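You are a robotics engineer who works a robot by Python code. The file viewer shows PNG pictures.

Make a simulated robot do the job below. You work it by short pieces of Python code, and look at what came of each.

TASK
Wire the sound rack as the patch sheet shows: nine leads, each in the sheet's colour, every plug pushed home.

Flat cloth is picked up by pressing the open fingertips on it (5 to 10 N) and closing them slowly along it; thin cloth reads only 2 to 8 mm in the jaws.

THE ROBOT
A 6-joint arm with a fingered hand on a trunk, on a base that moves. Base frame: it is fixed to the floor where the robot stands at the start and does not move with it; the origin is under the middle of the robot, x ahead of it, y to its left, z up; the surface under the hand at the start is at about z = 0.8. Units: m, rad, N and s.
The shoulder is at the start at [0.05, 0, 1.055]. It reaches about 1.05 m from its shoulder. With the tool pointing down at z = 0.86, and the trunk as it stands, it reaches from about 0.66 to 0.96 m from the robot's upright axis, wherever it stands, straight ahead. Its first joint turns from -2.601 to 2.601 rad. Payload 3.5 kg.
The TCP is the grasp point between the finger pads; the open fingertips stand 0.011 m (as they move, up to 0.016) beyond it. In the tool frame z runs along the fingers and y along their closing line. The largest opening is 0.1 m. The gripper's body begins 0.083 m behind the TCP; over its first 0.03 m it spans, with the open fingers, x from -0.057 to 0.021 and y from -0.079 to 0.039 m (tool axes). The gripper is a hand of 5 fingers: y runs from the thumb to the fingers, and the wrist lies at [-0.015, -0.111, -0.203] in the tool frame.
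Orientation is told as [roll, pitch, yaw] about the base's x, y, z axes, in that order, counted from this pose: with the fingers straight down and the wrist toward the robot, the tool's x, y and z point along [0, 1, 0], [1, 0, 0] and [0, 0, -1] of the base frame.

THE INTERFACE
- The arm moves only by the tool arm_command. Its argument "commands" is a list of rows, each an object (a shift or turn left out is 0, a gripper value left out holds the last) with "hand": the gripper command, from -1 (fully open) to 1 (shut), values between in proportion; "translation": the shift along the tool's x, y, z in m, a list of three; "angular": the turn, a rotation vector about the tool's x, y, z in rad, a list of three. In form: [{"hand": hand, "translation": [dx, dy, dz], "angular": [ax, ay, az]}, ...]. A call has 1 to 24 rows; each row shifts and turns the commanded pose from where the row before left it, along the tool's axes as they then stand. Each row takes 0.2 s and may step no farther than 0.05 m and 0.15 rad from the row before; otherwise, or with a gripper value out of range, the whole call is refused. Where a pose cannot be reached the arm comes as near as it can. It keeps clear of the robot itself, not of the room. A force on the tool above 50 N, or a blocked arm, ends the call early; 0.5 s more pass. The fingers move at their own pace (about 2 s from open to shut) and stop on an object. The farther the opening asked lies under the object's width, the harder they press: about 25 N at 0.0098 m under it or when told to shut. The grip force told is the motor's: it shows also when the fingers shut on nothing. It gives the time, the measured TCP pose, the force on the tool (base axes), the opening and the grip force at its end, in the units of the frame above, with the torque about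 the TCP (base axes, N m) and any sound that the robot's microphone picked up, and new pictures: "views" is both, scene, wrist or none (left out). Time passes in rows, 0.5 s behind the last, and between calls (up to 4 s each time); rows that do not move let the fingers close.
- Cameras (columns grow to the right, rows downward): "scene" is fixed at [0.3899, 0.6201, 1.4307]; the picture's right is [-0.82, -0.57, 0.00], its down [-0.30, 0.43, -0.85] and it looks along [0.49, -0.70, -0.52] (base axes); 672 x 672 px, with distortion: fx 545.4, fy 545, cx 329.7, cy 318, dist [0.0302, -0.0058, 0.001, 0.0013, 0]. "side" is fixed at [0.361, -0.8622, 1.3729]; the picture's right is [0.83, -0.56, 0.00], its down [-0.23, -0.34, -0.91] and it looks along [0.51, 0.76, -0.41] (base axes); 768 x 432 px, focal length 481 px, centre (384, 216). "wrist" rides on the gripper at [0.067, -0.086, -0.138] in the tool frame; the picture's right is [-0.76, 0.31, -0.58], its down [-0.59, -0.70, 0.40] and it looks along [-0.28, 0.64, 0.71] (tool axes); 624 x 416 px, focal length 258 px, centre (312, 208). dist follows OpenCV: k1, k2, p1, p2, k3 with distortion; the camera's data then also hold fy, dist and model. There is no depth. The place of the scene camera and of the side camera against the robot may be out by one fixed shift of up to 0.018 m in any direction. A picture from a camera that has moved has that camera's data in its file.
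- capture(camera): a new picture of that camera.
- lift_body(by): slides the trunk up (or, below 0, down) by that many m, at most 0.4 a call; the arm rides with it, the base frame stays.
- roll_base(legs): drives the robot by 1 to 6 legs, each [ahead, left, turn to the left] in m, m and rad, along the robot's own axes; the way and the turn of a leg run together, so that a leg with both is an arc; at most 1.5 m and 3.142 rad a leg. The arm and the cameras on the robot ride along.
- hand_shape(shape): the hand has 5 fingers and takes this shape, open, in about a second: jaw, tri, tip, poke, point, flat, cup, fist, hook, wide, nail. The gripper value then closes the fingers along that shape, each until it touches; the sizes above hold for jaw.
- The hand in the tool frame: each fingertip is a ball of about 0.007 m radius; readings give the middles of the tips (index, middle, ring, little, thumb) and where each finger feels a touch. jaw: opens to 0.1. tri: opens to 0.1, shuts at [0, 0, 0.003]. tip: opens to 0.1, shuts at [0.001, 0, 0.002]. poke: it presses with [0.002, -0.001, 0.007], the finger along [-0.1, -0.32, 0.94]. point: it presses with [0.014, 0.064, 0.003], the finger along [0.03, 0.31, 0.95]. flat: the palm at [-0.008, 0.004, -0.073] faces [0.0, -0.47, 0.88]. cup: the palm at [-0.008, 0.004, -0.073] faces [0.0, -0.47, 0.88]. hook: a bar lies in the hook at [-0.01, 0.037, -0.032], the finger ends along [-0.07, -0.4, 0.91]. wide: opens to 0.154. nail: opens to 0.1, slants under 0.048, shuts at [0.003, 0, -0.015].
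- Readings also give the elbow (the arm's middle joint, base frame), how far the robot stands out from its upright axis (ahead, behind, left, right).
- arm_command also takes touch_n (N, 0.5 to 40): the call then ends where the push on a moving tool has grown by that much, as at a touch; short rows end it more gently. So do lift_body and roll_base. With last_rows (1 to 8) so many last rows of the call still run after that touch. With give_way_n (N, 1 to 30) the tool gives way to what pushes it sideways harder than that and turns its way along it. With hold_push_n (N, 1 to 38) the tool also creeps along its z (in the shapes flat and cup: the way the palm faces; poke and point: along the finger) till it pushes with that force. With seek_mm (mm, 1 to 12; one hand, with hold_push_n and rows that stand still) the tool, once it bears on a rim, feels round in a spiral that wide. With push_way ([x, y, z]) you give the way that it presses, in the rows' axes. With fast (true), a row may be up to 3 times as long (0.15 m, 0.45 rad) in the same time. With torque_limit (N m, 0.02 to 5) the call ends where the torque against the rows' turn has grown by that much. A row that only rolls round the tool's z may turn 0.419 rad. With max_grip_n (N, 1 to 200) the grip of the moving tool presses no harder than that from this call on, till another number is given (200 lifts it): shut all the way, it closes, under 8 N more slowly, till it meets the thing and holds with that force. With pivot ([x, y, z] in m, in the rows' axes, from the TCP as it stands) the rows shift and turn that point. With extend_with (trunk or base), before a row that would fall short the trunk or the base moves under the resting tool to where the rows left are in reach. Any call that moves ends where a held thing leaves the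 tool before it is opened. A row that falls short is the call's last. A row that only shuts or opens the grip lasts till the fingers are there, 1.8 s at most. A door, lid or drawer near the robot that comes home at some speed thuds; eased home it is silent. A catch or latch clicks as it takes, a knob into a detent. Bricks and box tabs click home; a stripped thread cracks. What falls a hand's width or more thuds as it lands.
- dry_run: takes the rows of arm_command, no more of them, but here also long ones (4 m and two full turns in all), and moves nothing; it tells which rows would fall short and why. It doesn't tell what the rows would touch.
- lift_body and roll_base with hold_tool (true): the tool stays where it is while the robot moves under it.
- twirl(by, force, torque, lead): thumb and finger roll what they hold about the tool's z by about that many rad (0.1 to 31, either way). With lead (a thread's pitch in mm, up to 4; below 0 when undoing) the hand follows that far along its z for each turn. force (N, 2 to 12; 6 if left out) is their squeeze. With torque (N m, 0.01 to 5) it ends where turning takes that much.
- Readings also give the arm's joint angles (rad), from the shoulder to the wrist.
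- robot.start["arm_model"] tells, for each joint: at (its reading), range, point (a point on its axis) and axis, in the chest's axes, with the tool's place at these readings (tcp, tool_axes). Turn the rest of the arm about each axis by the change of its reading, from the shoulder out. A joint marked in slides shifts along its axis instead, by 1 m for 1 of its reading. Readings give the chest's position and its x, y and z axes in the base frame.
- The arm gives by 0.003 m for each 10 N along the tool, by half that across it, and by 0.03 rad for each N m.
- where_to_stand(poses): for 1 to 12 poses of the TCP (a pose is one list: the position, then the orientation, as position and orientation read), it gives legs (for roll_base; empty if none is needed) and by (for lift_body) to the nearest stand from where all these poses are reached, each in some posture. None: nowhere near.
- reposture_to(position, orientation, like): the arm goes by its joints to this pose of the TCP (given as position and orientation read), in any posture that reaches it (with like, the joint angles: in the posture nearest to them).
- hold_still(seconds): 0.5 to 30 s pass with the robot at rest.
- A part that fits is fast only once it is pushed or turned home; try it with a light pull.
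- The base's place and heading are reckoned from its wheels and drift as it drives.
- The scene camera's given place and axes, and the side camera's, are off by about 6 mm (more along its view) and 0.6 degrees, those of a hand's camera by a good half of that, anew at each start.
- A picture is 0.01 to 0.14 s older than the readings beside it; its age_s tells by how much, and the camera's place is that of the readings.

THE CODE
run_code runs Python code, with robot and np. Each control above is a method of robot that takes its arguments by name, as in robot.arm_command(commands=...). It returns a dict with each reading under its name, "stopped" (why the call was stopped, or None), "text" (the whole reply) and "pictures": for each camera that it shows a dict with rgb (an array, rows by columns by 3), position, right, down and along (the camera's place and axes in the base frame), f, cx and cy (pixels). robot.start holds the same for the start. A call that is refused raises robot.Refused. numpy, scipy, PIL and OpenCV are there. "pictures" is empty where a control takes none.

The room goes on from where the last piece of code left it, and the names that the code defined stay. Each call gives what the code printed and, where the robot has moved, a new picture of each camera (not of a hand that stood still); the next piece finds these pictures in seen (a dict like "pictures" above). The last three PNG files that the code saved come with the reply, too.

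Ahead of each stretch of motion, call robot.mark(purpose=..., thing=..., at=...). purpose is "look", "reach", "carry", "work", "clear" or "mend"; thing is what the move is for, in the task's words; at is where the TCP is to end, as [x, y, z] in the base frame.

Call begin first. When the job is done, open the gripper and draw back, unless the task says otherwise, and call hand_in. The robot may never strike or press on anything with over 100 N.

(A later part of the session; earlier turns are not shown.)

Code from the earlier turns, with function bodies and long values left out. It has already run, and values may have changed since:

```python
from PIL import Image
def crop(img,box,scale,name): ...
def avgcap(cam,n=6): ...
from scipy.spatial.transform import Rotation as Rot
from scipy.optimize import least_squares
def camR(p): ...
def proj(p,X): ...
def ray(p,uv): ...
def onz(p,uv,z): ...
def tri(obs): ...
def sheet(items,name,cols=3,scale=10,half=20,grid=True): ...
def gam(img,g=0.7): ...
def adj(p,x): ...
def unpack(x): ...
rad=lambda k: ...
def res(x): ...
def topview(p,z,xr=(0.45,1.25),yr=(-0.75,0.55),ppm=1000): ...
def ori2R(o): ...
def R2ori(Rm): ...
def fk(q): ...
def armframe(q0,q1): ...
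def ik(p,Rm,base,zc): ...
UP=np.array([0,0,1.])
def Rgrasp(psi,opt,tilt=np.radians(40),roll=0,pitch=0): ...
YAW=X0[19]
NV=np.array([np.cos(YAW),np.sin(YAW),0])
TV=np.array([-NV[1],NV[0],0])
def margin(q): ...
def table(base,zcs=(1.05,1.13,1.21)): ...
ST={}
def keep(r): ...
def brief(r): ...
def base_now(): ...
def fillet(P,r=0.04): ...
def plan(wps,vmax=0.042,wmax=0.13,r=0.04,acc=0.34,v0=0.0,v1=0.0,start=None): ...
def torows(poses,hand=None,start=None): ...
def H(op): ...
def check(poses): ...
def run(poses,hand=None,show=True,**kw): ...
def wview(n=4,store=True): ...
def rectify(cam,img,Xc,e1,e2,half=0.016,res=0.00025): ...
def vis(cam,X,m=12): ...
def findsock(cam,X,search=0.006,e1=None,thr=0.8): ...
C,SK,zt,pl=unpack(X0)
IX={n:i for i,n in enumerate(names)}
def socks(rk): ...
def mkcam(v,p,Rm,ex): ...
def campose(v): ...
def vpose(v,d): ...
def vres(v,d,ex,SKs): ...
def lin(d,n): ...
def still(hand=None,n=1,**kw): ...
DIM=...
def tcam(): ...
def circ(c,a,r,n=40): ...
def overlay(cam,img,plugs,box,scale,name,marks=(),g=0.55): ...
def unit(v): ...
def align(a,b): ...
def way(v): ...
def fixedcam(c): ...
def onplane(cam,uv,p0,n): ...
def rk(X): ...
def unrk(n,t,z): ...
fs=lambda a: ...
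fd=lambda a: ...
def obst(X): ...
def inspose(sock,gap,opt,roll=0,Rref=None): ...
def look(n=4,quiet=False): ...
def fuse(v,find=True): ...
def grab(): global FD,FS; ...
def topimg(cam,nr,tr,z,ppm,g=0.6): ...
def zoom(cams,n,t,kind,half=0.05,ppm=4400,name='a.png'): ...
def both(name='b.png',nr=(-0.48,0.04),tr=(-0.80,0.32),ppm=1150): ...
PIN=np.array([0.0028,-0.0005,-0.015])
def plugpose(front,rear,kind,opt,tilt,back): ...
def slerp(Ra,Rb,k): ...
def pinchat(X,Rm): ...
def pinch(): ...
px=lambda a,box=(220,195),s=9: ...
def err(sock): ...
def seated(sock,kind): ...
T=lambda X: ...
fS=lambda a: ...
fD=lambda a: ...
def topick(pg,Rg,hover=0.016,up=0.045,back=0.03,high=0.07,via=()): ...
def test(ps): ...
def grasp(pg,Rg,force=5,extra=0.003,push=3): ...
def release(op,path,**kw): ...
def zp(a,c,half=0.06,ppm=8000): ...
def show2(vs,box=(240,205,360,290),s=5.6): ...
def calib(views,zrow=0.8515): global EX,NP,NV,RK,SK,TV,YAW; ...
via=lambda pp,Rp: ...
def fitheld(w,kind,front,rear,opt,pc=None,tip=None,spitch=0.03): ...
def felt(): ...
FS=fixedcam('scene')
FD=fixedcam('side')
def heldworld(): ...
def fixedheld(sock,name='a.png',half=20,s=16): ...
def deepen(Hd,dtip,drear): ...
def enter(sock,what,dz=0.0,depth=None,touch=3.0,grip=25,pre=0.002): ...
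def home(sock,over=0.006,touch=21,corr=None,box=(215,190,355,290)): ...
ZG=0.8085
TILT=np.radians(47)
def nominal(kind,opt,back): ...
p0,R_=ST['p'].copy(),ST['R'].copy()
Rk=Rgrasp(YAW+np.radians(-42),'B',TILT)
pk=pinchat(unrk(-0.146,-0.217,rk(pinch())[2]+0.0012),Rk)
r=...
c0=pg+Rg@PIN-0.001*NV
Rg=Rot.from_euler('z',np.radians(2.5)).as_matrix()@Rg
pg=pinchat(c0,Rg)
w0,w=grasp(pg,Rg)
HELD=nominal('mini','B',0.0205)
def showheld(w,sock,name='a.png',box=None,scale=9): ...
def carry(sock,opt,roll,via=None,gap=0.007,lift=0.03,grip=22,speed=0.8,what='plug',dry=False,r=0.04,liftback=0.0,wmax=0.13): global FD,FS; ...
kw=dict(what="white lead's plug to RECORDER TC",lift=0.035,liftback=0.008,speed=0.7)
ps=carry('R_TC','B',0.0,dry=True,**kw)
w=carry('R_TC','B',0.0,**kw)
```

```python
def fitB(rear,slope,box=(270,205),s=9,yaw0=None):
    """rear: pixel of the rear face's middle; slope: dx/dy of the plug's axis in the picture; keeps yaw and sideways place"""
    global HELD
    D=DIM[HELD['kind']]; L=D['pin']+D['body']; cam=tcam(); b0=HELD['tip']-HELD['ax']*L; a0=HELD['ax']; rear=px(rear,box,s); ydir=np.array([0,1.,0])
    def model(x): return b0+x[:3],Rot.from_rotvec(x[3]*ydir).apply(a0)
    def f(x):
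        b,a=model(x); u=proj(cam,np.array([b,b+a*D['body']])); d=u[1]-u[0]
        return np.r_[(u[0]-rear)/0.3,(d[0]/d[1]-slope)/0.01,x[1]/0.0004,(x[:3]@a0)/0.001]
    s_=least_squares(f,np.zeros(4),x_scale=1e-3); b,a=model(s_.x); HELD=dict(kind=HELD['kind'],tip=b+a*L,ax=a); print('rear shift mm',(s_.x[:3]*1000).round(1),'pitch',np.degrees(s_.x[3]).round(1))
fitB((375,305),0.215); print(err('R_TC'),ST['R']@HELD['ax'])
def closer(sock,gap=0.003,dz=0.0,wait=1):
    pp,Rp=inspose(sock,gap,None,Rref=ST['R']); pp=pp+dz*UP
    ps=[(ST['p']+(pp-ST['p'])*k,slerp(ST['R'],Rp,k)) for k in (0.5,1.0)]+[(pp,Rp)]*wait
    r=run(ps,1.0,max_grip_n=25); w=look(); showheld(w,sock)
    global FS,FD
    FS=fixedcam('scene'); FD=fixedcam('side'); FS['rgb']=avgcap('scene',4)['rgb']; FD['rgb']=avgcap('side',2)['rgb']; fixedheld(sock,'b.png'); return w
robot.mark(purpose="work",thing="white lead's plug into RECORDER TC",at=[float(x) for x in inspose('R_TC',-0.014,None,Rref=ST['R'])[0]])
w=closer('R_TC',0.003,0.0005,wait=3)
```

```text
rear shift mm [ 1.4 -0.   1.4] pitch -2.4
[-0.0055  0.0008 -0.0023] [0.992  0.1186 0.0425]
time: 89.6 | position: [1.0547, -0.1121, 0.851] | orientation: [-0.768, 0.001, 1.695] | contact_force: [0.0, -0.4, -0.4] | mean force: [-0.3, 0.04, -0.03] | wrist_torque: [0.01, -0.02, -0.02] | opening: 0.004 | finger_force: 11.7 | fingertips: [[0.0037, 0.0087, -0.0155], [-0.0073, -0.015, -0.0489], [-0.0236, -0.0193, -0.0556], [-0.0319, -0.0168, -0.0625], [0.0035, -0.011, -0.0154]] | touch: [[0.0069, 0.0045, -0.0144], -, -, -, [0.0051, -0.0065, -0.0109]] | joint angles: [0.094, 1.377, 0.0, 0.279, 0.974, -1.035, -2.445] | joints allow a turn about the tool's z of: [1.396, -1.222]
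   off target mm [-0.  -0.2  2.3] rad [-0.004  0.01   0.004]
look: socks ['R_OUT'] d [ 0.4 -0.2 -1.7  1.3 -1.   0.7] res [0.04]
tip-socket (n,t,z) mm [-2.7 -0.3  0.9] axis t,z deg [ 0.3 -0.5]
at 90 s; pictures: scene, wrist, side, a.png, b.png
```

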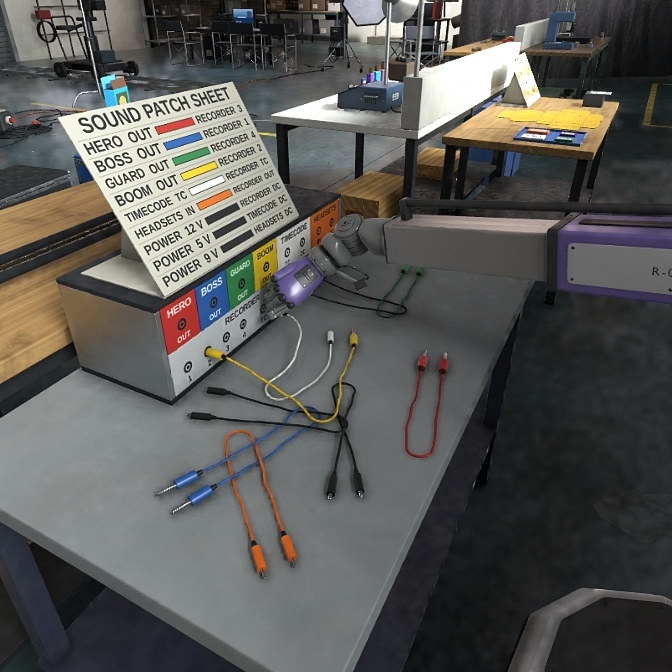

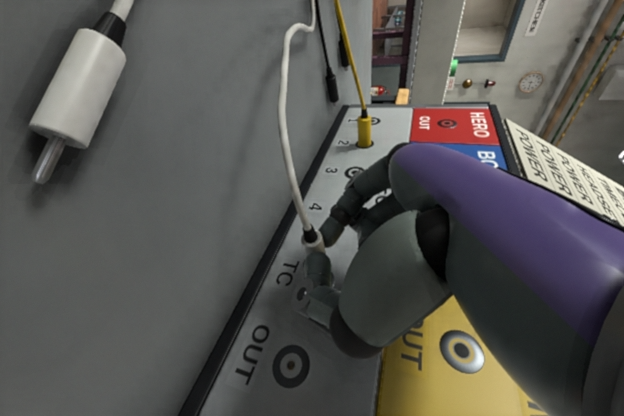

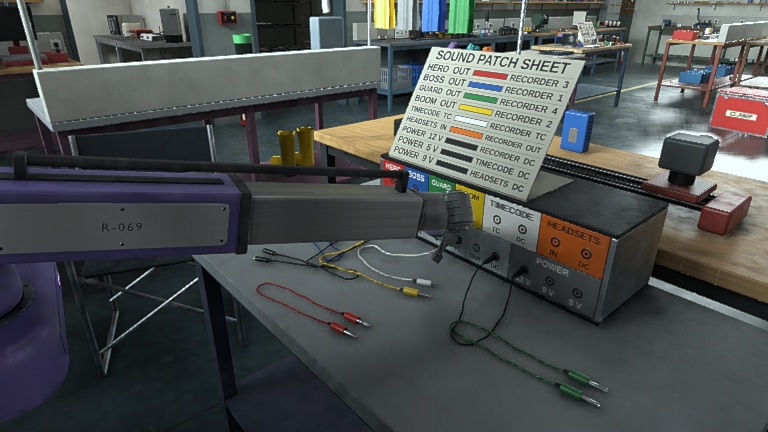

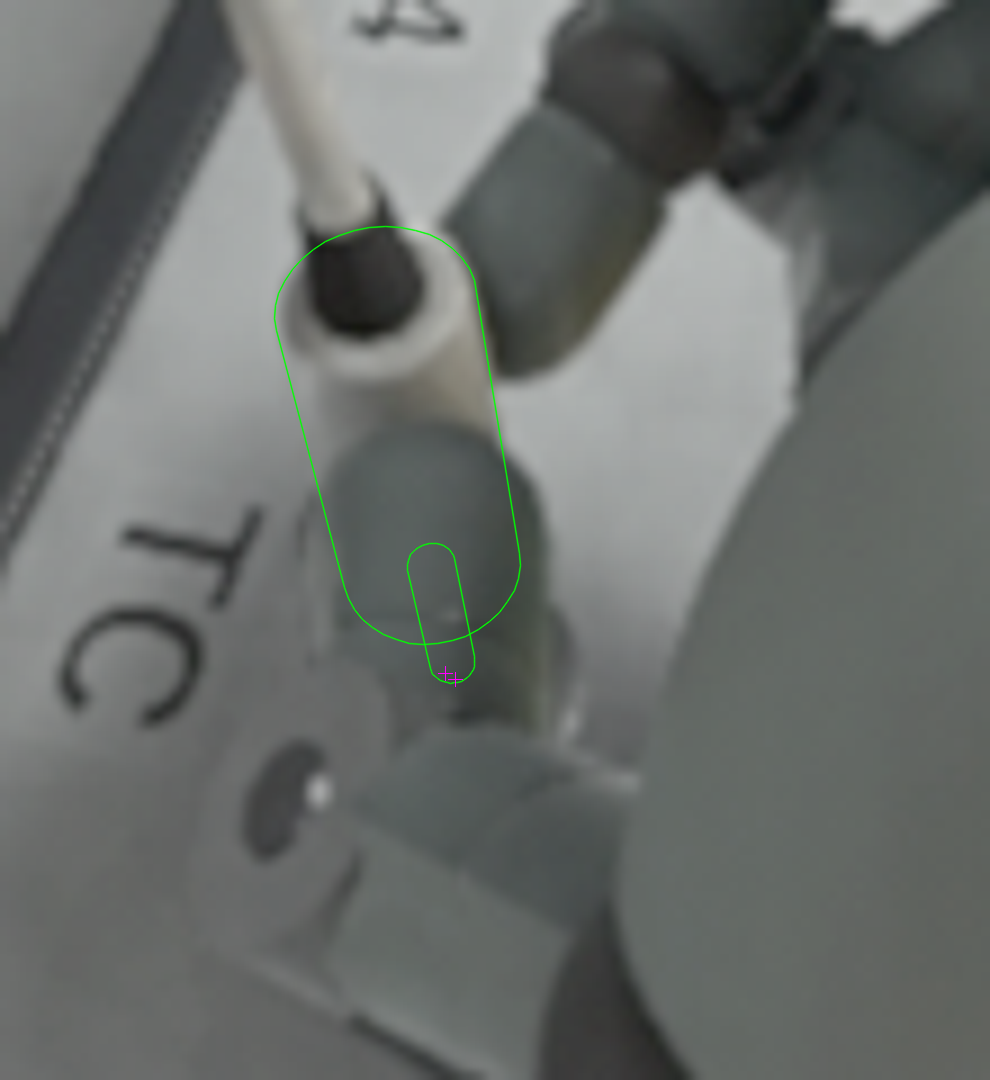

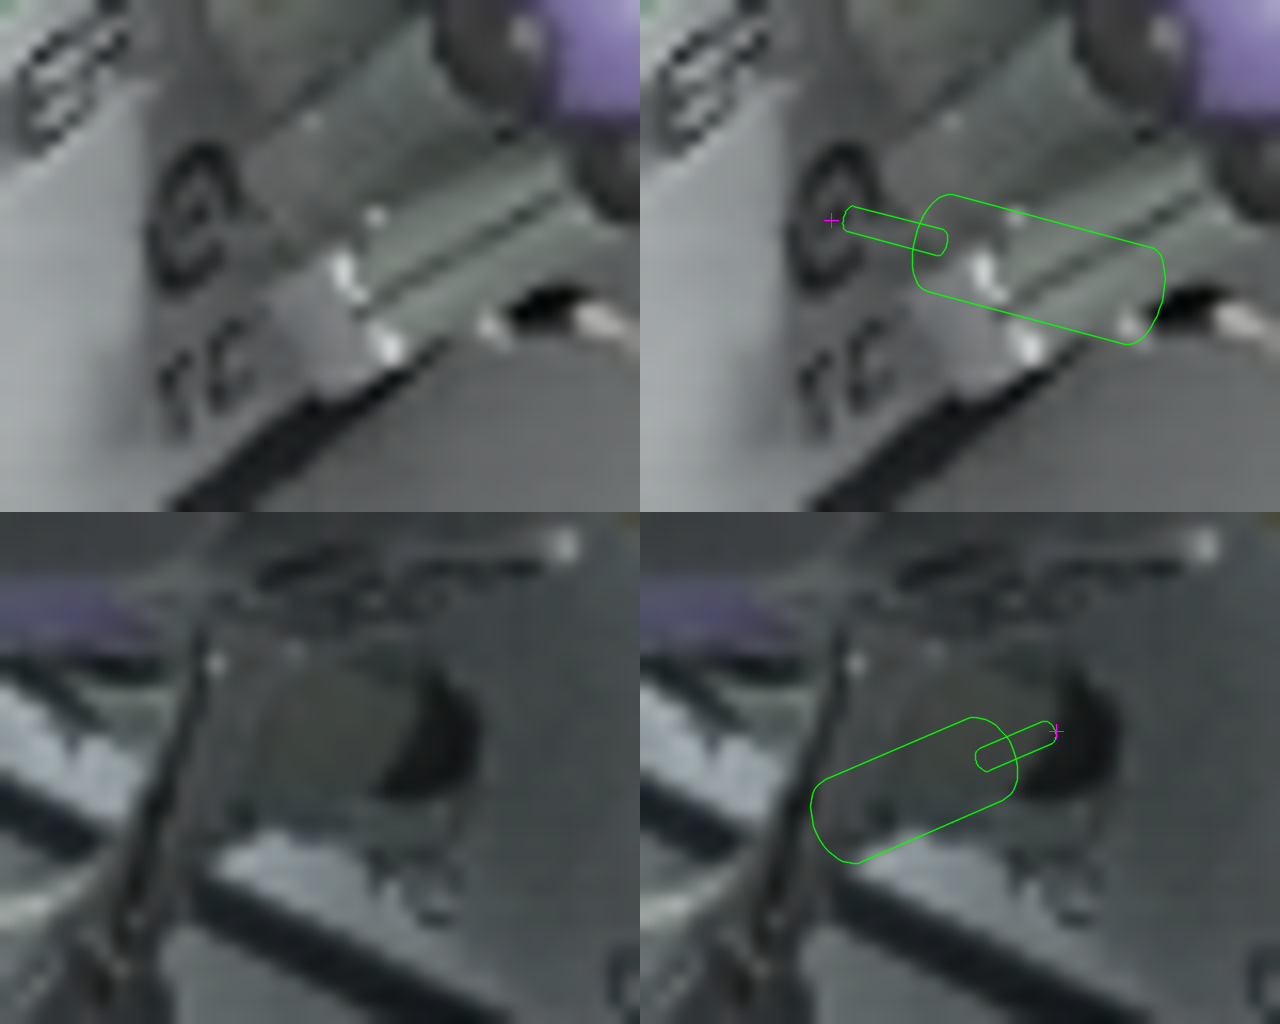

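```python
r=run(lin(0.012*NV-0.0003*UP,5),1.0,touch_n=4.0); w=look(); showheld(w,'R_TC')
```

```text
time: 91.0 | position: [1.0598, -0.1142, 0.851] | orientation: [-0.77, 0.001, 1.694] | contact_force: [-1.3, 0.0, -0.3] | wrist_torque: [0.03, 0.01, 0.01] | opening: 0.0034 | finger_force: 17.2 | fingertips: [[0.0039, 0.0094, -0.0157], [-0.0073, -0.015, -0.0489], [-0.0236, -0.0193, -0.0556], [-0.0319, -0.0168, -0.0625], [0.0022, -0.0095, -0.0156]] | touch: [[0.0054, 0.006, -0.0108], -, -, -, [0.0044, -0.0047, -0.009]] | joint angles: [0.094, 1.377, 0.0, 0.283, 0.974, -1.035, -2.443] | joints allow a turn about the tool's z of: [1.396, -1.222] | stopped in row 4: the force on the tool changed by as much as was asked; the commanded pose now lies on the row's line, as far along as the tool got
   off target mm [-7.2 -3.3  2. ] rad [-0.001 -0.001 -0.002]
look: socks ['R_OUT'] d [-0.   1.7 -1.9  1.6 -0.2  0.4] res [0.04]
tip-socket (n,t,z) mm [ 2.  -1.2  0.7] axis t,z deg [ 0.2 -0.5]
at 91 s; pictures: scene, wrist, side, a.png
```

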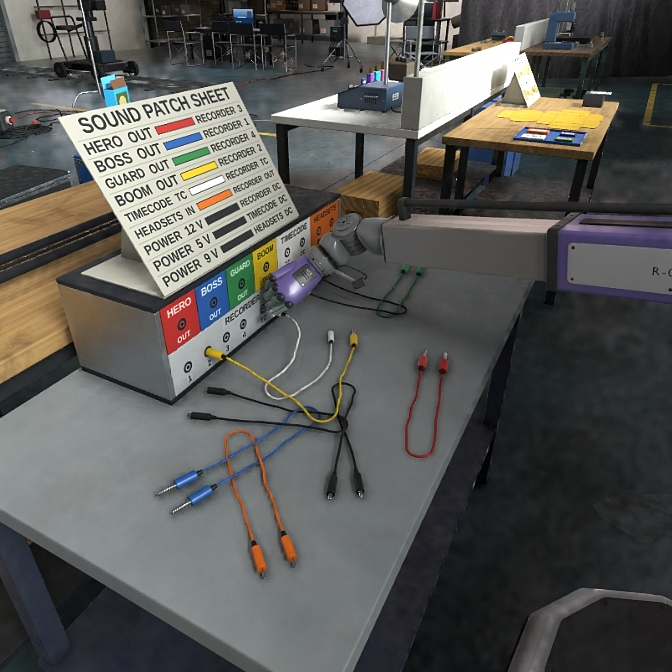

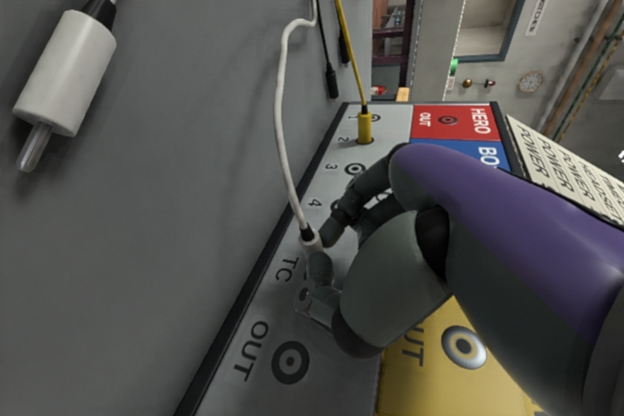

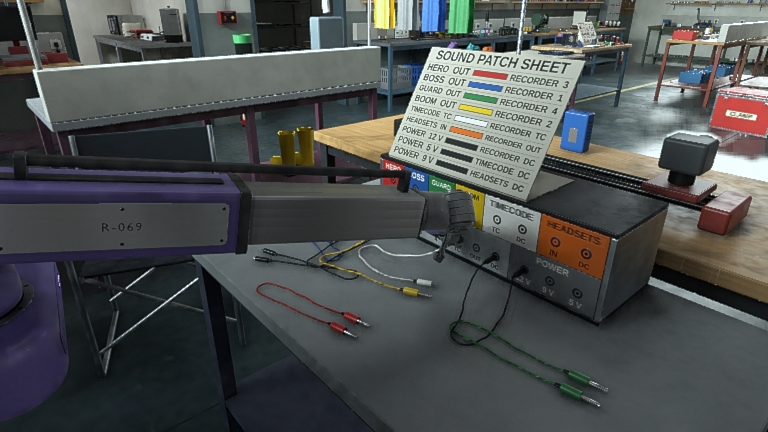

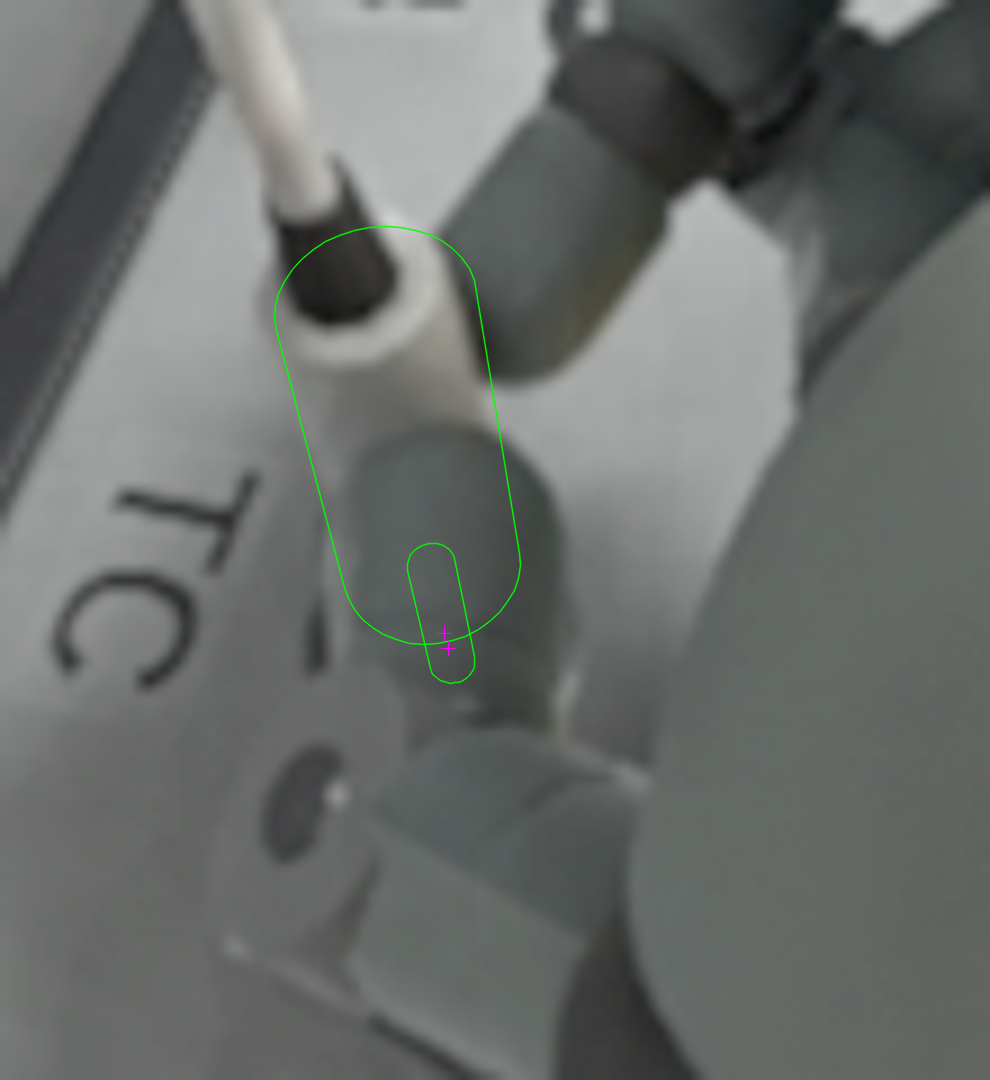

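```python
fitB((347,288),0.345); print(err('R_TC'),ST['R']@HELD['ax'])
Rt=slerp(ST['R'],inspose('R_TC',0,None,Rref=ST['R'])[1],0.5)
tipat=lambda sock,gap,Rm:SK[IX[sock]]-gap*NV-Rm@HELD['tip']
p1=tipat('R_TC',0.002,Rt); print((p1-ST['p'])*1000)
dn=(p1-ST['p'])@NV
ps=[(ST['p']+dn*NV,ST['R']),(p1,Rt),(p1,Rt)]+[(p1+s*NV,Rt) for s in (0.002,0.004,0.006,0.008,0.010)]
r=run(ps,1.0,touch_n=4.0,max_grip_n=17); w=look(); showheld(w,'R_TC')
```

```text
rear shift mm [1.9 0.2 0.7] pitch -4.8
[ 0.0009 -0.001   0.0026] [0.9895 0.1229 0.0755]
[-3.1972  0.6355 -1.8334]
time: 93.0 | position: [1.0607, -0.1095, 0.8488] | orientation: [-0.738, -0.002, 1.694] | contact_force: [0.1, 0.2, 0.3] | wrist_torque: [-0.02, -0.02, -0.01] | opening: 0.0002 | finger_force: 12.9 | fingertips: [[0.0056, 0.0033, -0.0165], [-0.0082, -0.0164, -0.0487], [-0.0236, -0.0193, -0.0556], [-0.0319, -0.0168, -0.0625], [0.0026, -0.0054, -0.0178]] | joint angles: [0.091, 1.381, 0.0, 0.288, 0.953, -1.051, -2.409] | joints allow a turn about the tool's z of: [1.396, -1.222] | stopped in row 8: the force on the tool changed by as much as was asked; the commanded pose now lies on the row's line, as far along as the tool got
   off target mm [-5.8  1.2  1.5] rad [ 0.002 -0.005  0.001]
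look: socks ['R_OUT'] d [-0.4 -1.4 -2.   2.7 -1.   1.1] res [0.04]
tip-socket (n,t,z) mm [ 1.8  0.6 -0.3] axis t,z deg [0.2 2.5]
at 93 s; pictures: scene, wrist, side, a.png
```

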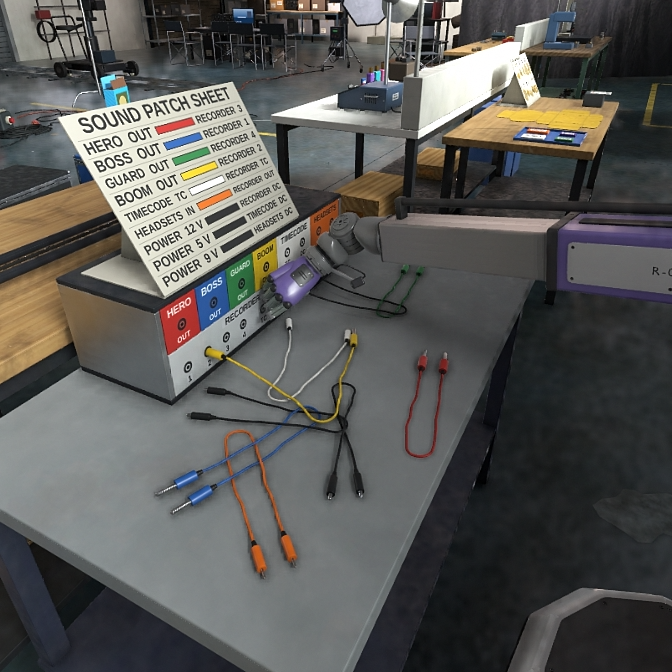

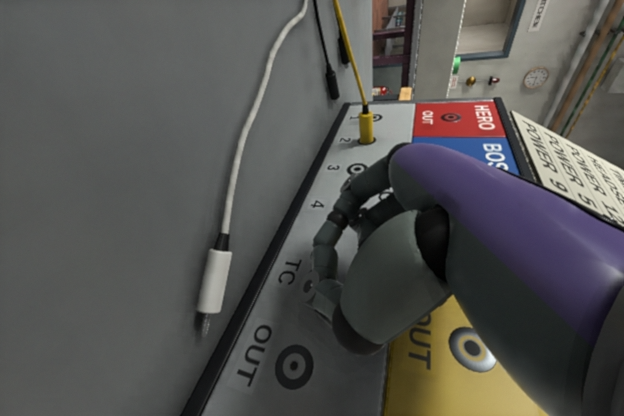

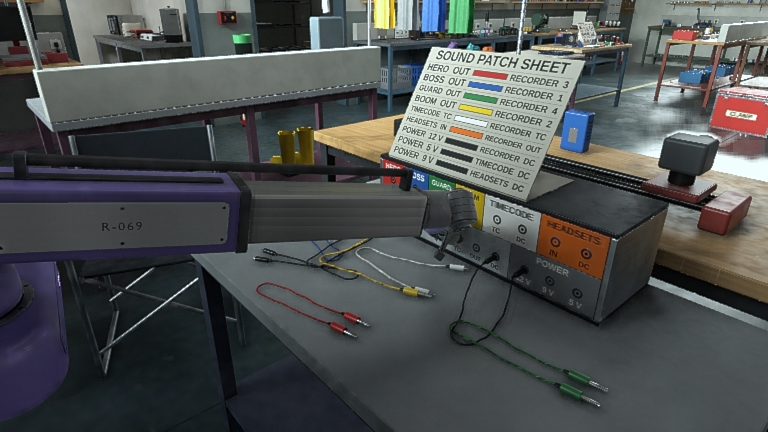

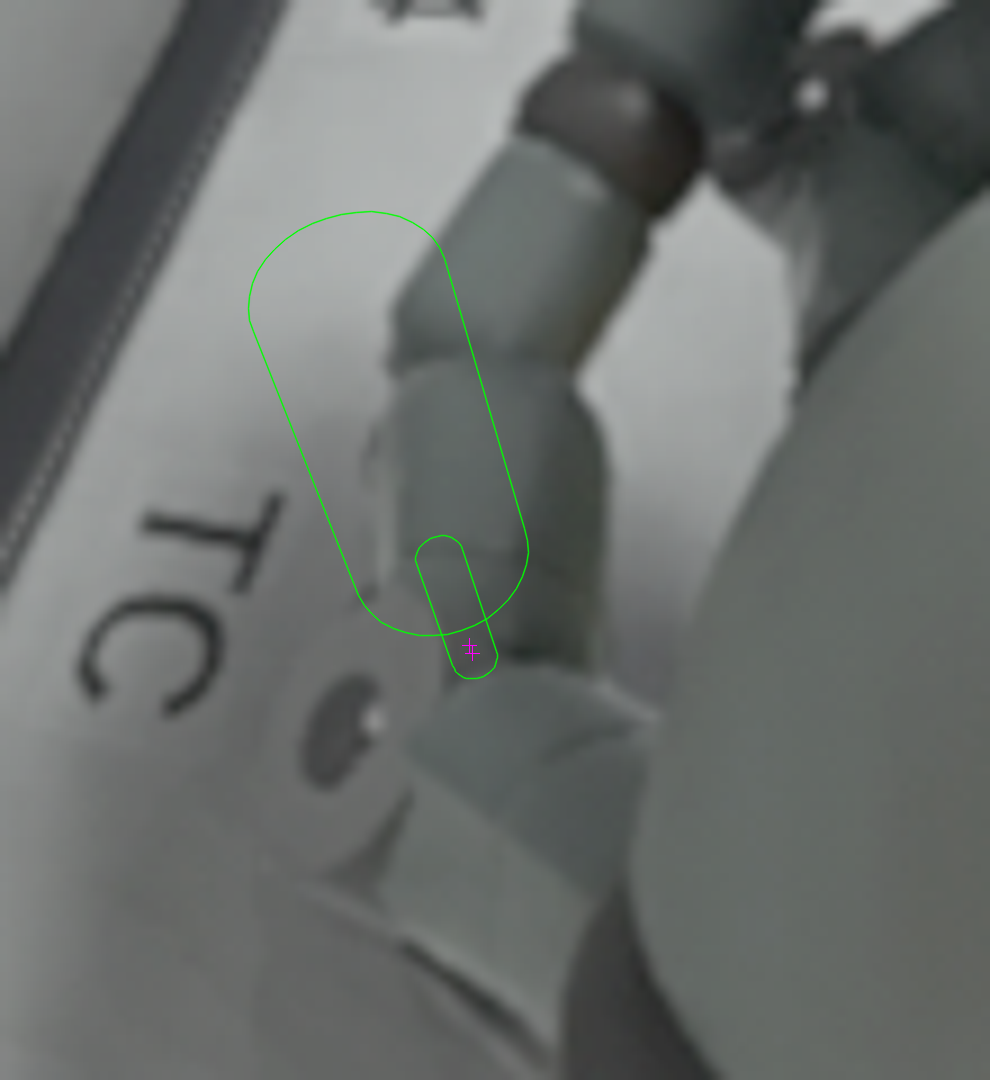

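```python
MISH=['black plug slipped at first lift (stayed on table)','white plug fell 5 cm from the pinch at RECORDER TC']
grab(); both(); 
Image.fromarray(np.hstack([topimg(c,(-0.25,0.01),(-0.36,-0.14),0.807,2000) for c in (w['cam'],FS,FD)])).save('a.png')
```

```text
at 93 s; pictures: b.png, a.png
```

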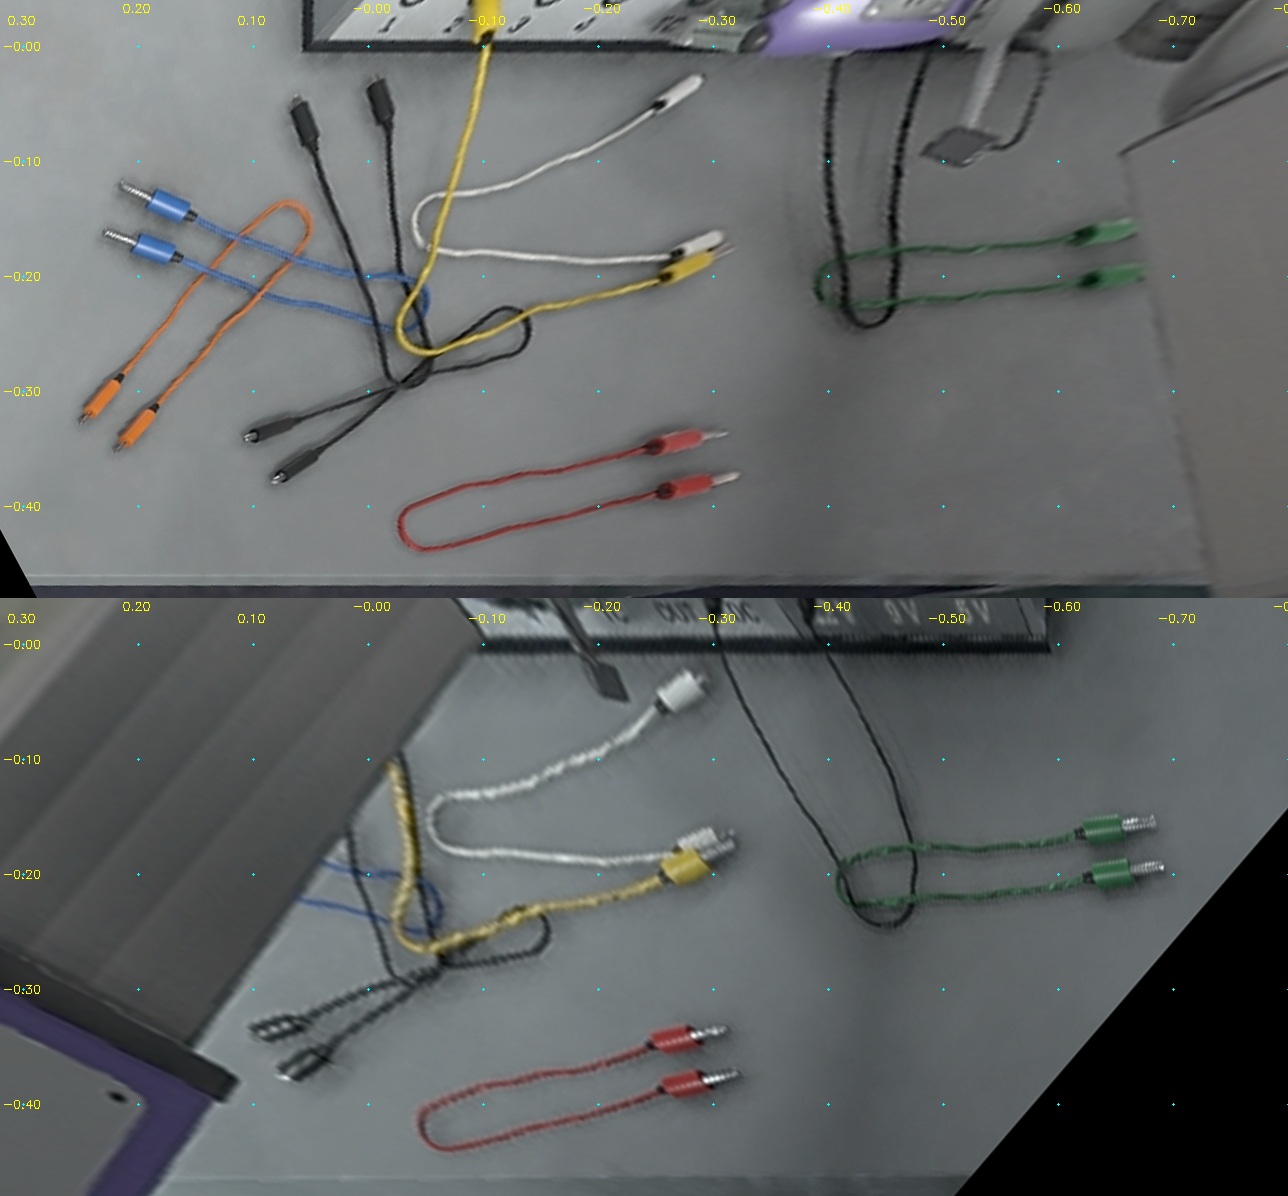

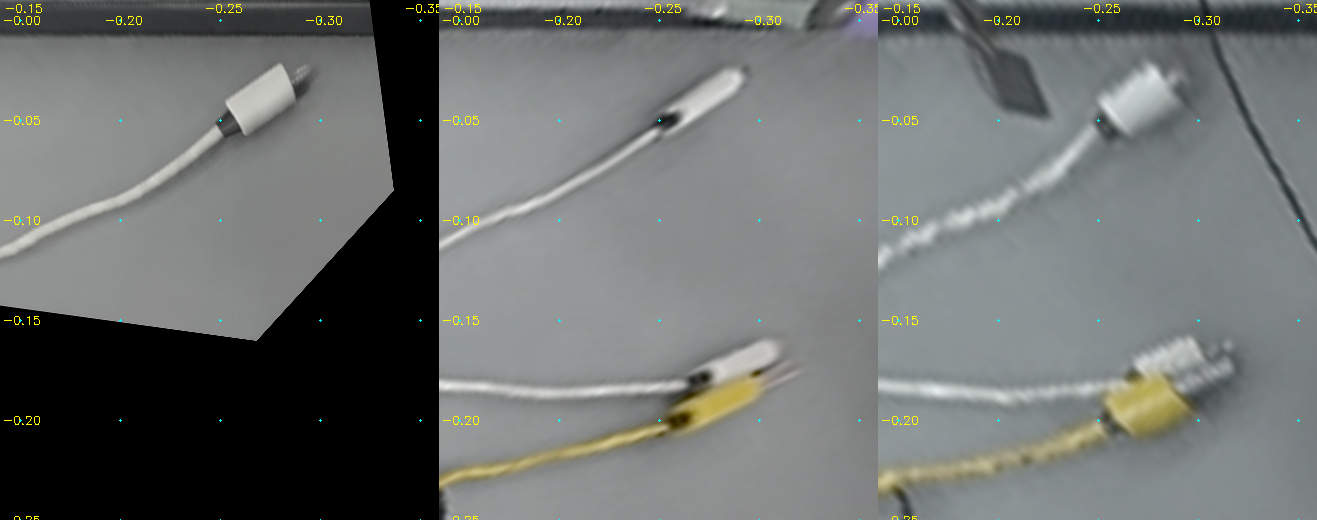

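```python
TILT=np.radians(45)
pg,Rg=plugpose((-0.031,-0.283),(-0.048,-0.258),'mini','B',TILT,0.019)
ps=plan([(ST['p']-0.03*NV+0.005*UP,slerp(ST['R'],Rg,0.15),0.6),(pg+0.04*UP-0.018*NV,Rg,0.8),(pg+0.018*UP-0.003*NV,Rg,0.5)],r=0.025)
ok=test(ps+[(pg,Rg)])
robot.mark(purpose="mend",thing="white lead's fallen plug",at=[float(x) for x in pg])
r=run(ps,H(0.023))
w=look(); P_=rk(pinch()); print(P_); c_=(round(P_[0],2),round(P_[1],2)); grab(); zoom([w['cam'],FD],*c_,'mini',half=0.06,ppm=5500)
```

```text
14 rows; clear {'rack': (0.007, 'idxpip'), 'sheet': (0.068, 'palm'), 'table': (0.002, 'thumbip')} slide 0.200..0.278 q5 -1.02..-0.33 |q4| 0.95 |q6| 2.39 dq 0.31
every row is in reach
time: 96.0 | position: [1.0499, -0.1536, 0.8193] | orientation: [-0.787, 0.004, 0.714] | contact_force: [0.3, -0.5, 0.0] | wrist_torque: [-0.01, -0.01, 0.02] | opening: 0.0226 | finger_force: 0.1 | fingertips: [[0.0031, 0.0193, -0.0142], [-0.0081, -0.0122, -0.0319], [-0.0231, -0.0164, -0.0406], [-0.0331, -0.016, -0.0493], [0.0022, -0.0188, -0.0163]] | joint angles: [-0.061, 1.312, 0.0, 0.223, -0.23, -0.353, -0.761] | joints allow a turn about the tool's z of: [0.0, -1.396]
   off target mm [2.3 2.4 1.4] rad [-0.004  0.002 -0.003]
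look: socks [] d [-0.2 -0.1 -0.   0.9 -1.6  0.6] res []
[-0.0423 -0.2653  0.8279]
at 96 s; pictures: scene, wrist, side, a.png
```

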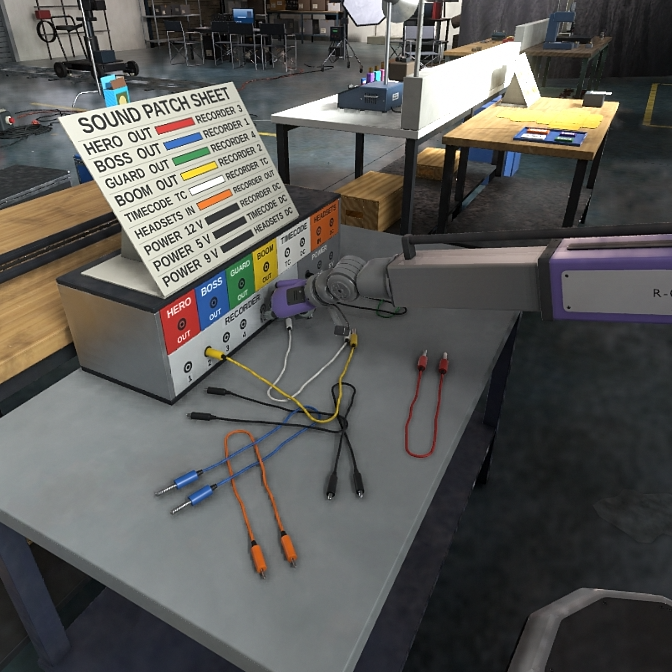

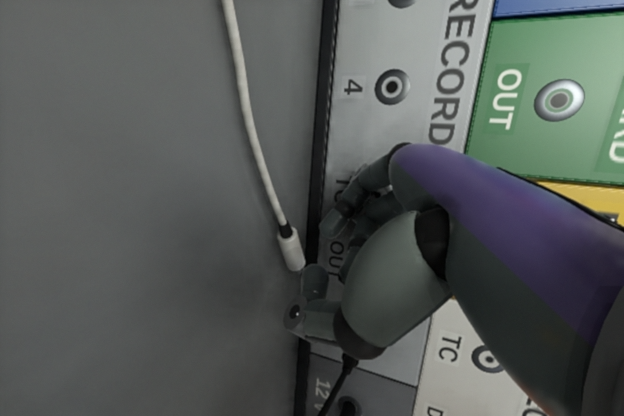

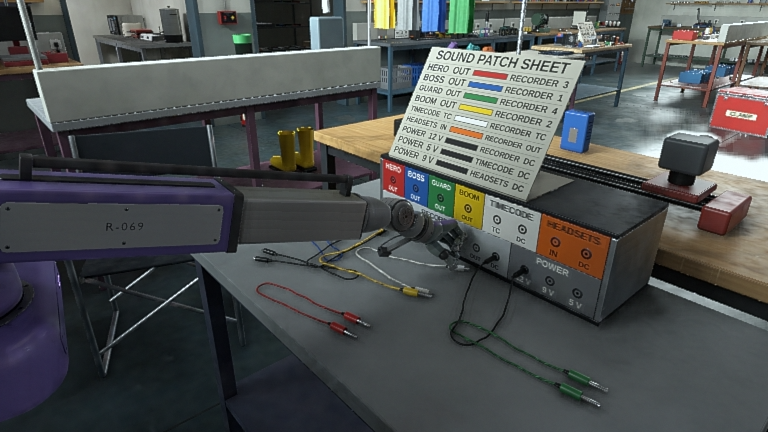

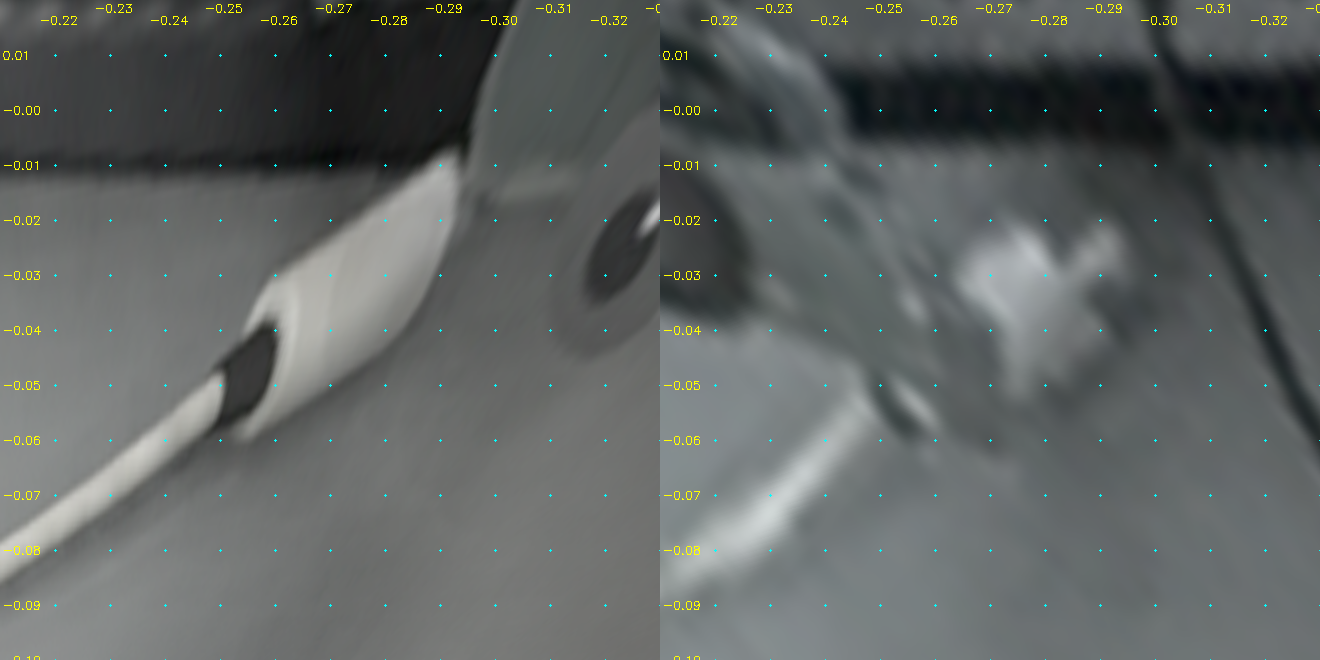

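```python
pg,Rg=plugpose((-0.0305,-0.283),(-0.0475,-0.258),'mini','B',TILT,0.018)
w0,w=grasp(pg,Rg)
if ST['finger_force']>3 and ST['opening']>0.004:
    p0,R_=ST['p'].copy(),ST['R'].copy()
    Rk=Rgrasp(YAW+np.radians(-28),'B',TILT); pk=pinchat(unrk(-0.108,-0.225,rk(pinch())[2]+0.0012),Rk)
    ps=plan([(p0+0.014*UP-0.006*NV,R_,0.3),(pk+0.014*UP,Rk,0.6),(pk,Rk,0.3)],r=0.012); check(ps)
    robot.mark(purpose="mend",thing="white lead's plug, into the open",at=[float(x) for x in pk])
    r=run(ps,1.0); w=look(); grab(); both()
```

```text
down: [1.0502, -0.1569, 0.8001] [0.7, 0.4, 0.8] [[0.006, 0.0181, -0.0051], None, None, None, None] stopped in row 6: the force on
pinch [-0.0423 -0.2686  0.81  ]
time: 100.1 | position: [1.0499, -0.157, 0.7998] | orientation: [-0.787, 0.002, 0.714] | contact_force: [-0.1, -0.8, 3.6] | mean force: [-0.35, -0.85, 3.15] | wrist_torque: [0.06, 0.03, -0.02] | opening: 0.0073 | finger_force: 5.2 | fingertips: [[0.0041, 0.01, -0.0159], [-0.0081, -0.0148, -0.0432], [-0.0234, -0.0178, -0.0494], [-0.0323, -0.0169, -0.059], [0.0025, -0.012, -0.0151]] | touch: [[0.0048, 0.0061, -0.0132], -, -, -, [0.0025, -0.0064, -0.0121]] | joint angles: [-0.054, 1.286, 0.0, 0.229, -0.23, -0.325, -0.761] | joints allow a turn about the tool's z of: [0.0, -1.396]
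pinch [-0.0426 -0.2687  0.8097]
10 rows; clear {'rack': (0.011, 'idxpip'), 'sheet': (0.098, 'litk'), 'table': (0.004, 'thumbip')} slide 0.169..0.224 q5 -0.51..-0.33 |q4| 0.86 |q6| 2.10 dq 0.24
time: 102.5 | position: [0.9837, -0.1164, 0.8003] | orientation: [-0.78, 0.0, 1.205] | contact_force: [0.4, -0.7, 0.9] | wrist_torque: [0.01, 0.02, -0.01] | opening: 0.0073 | finger_force: 2.9 | fingertips: [[0.0037, 0.0093, -0.0151], [-0.0076, -0.0154, -0.0411], [-0.0234, -0.0174, -0.0487], [-0.0326, -0.017, -0.0556], [0.0014, -0.0131, -0.0155]] | touch: [[0.0053, 0.0046, -0.0135], -, -, -, [0.0033, -0.0067, -0.0131]] | joint angles: [0.01, 1.262, 0.0, 0.173, 0.867, -0.511, -2.105] | joints allow a turn about the tool's z of: [0.349, -2.269]
   off target mm [ 0.8  0.  -2. ] rad [0.002 0.005 0.003]
look: socks [] d [ 0.4  0.2  0.9  0.2 -1.1  1.1] res []
at 103 s; pictures: scene, wrist, side, b.png
```

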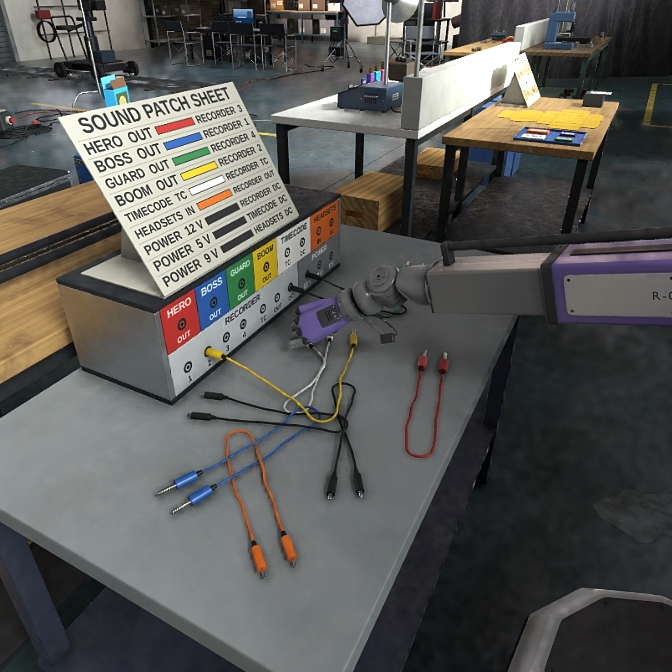

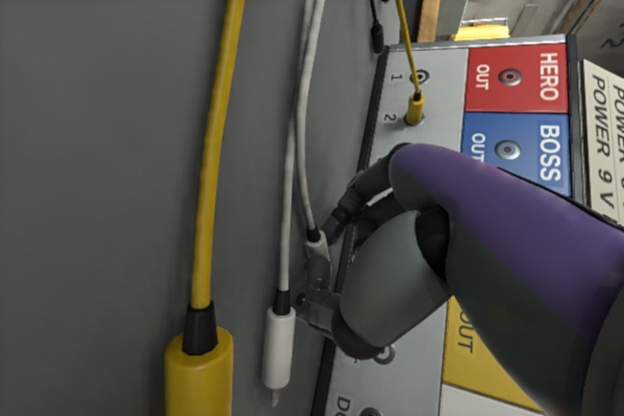

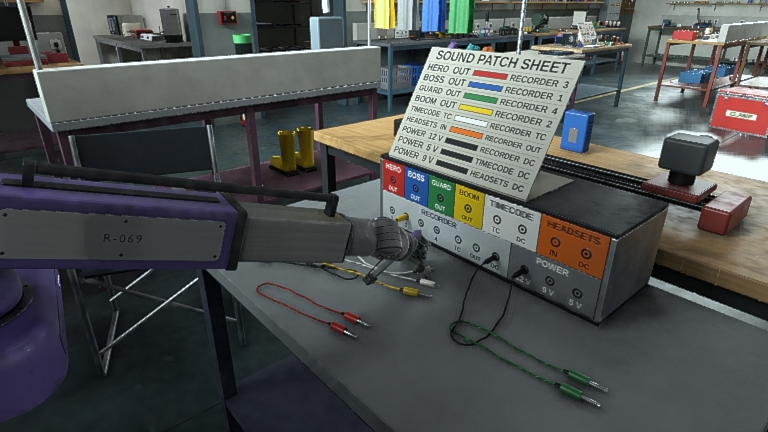

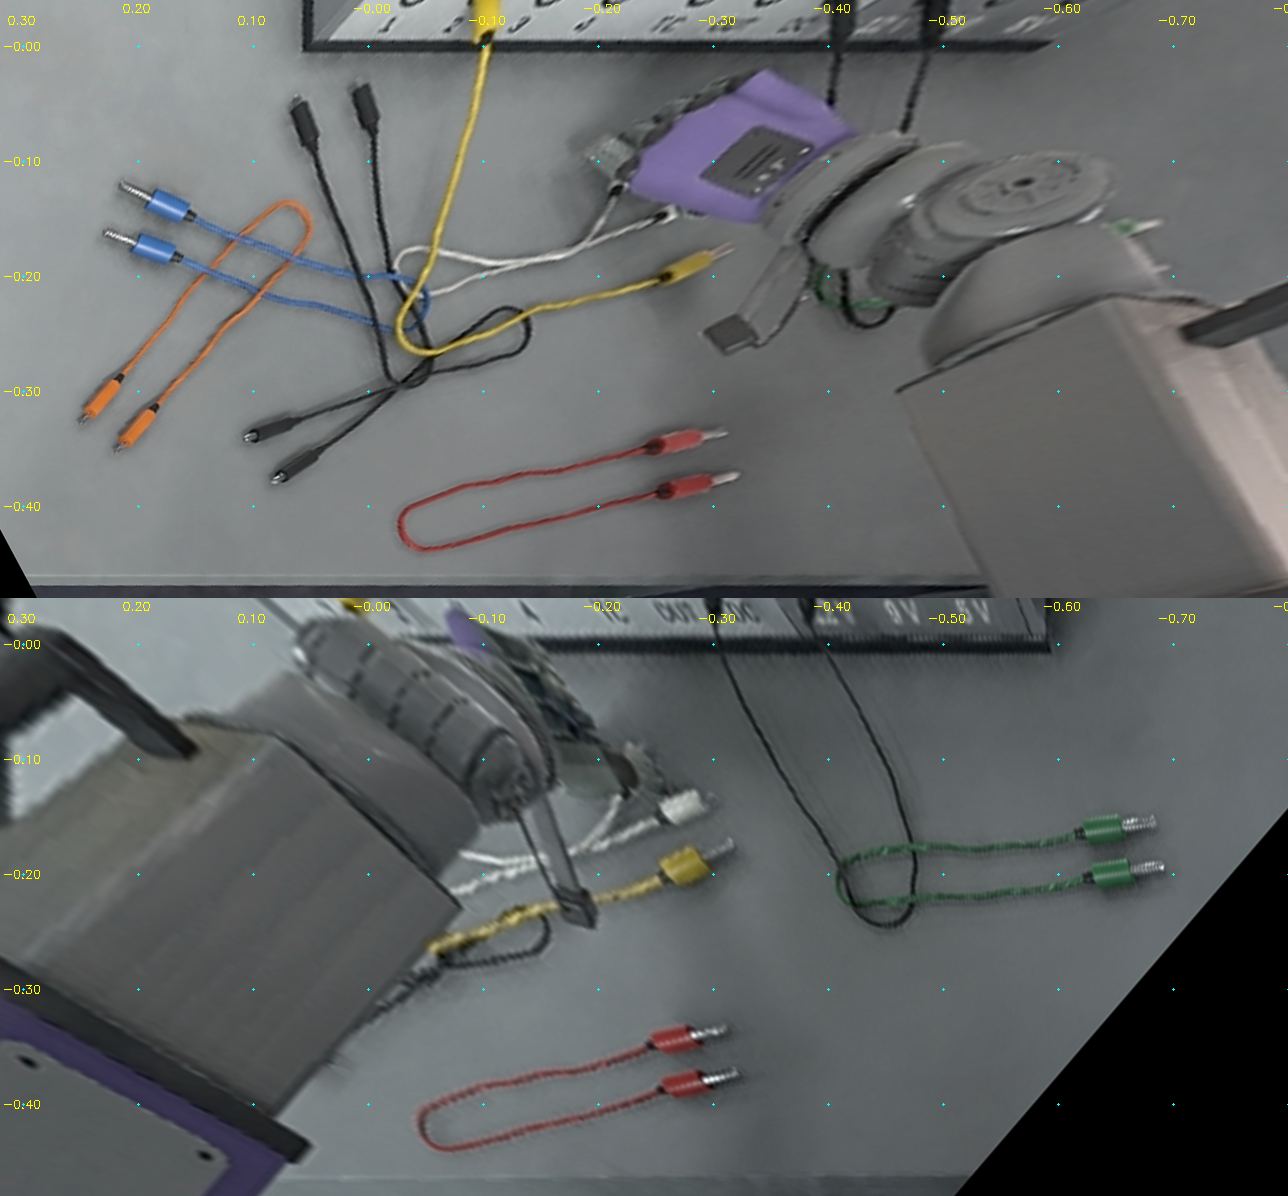

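```python
TILT=np.radians(28)
c0=pinch(); c0[2]=ZG; Rg=Rgrasp(YAW+np.radians(-30),'A',TILT); pg=pinchat(c0,Rg)
Rv=Rgrasp(YAW+np.radians(-120),'B',0.0)
path=lambda st:plan([(st[0]+0.03*UP,st[1],0.5),(pinchat(c0+0.06*UP-0.015*NV,Rv),Rv),(pg+0.04*UP,Rg),(pg+0.018*UP,Rg,0.5)],start=st,r=0.02,wmax=0.145)
ok=test(path((ST['p'],ST['R']))+[(pg,Rg)])
if ok:
    robot.mark(purpose="reach",thing="white lead's first plug",at=[float(x) for x in pg]); ST['contact_force']=[0,0,0]
    r=release(0.023,path)
    w=look(); P_=rk(pinch()); print(P_); c_=(round(P_[0],2),round(P_[1],2)); zoom([w['cam']],*c_,'mini',half=0.06,ppm=8000)
```

```text
29 rows; clear {'rack': (0.044, 'cam'), 'sheet': (0.051, 'cam'), 'table': (0.001, 'thumbip')} slide 0.152..0.291 q5 -1.50..-0.40 |q4| 0.84 |q6| 2.55 dq 0.32
every row is in reach
28 rows; clear {'rack': (0.044, 'cam'), 'sheet': (0.051, 'cam'), 'table': (0.013, 'thumbip')} slide 0.152..0.286 q5 -1.50..-0.40 |q4| 0.84 |q6| 2.53 dq 0.32
time: 110.3 | position: [0.975, -0.1166, 0.8119] | orientation: [0.49, -0.006, -1.974] | contact_force: [0.5, -0.1, 0.1] | wrist_torque: [-0.03, -0.02, 0.01] | opening: 0.0235 | finger_force: 0.1 | fingertips: [[0.0031, 0.0189, -0.0141], [-0.0079, -0.0132, -0.0315], [-0.0246, -0.0174, -0.0408], [-0.0326, -0.0167, -0.0492], [0.0038, -0.0198, -0.0166]] | joint angles: [-0.267, 1.346, 0.0, 0.284, -0.789, -1.491, 2.529] | joints allow a turn about the tool's z of: [0.698, -1.92]
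   off target mm [-1.2 -2.2 -0. ]
look: socks ['R_TC', 'R_OUT'] d [-0.8  0.1 -0.2  1.5  1.  -0.8] res [0.01 0.02]
[-0.1089 -0.2267  0.8263]
at 110 s; pictures: scene, wrist, side, a.png
```

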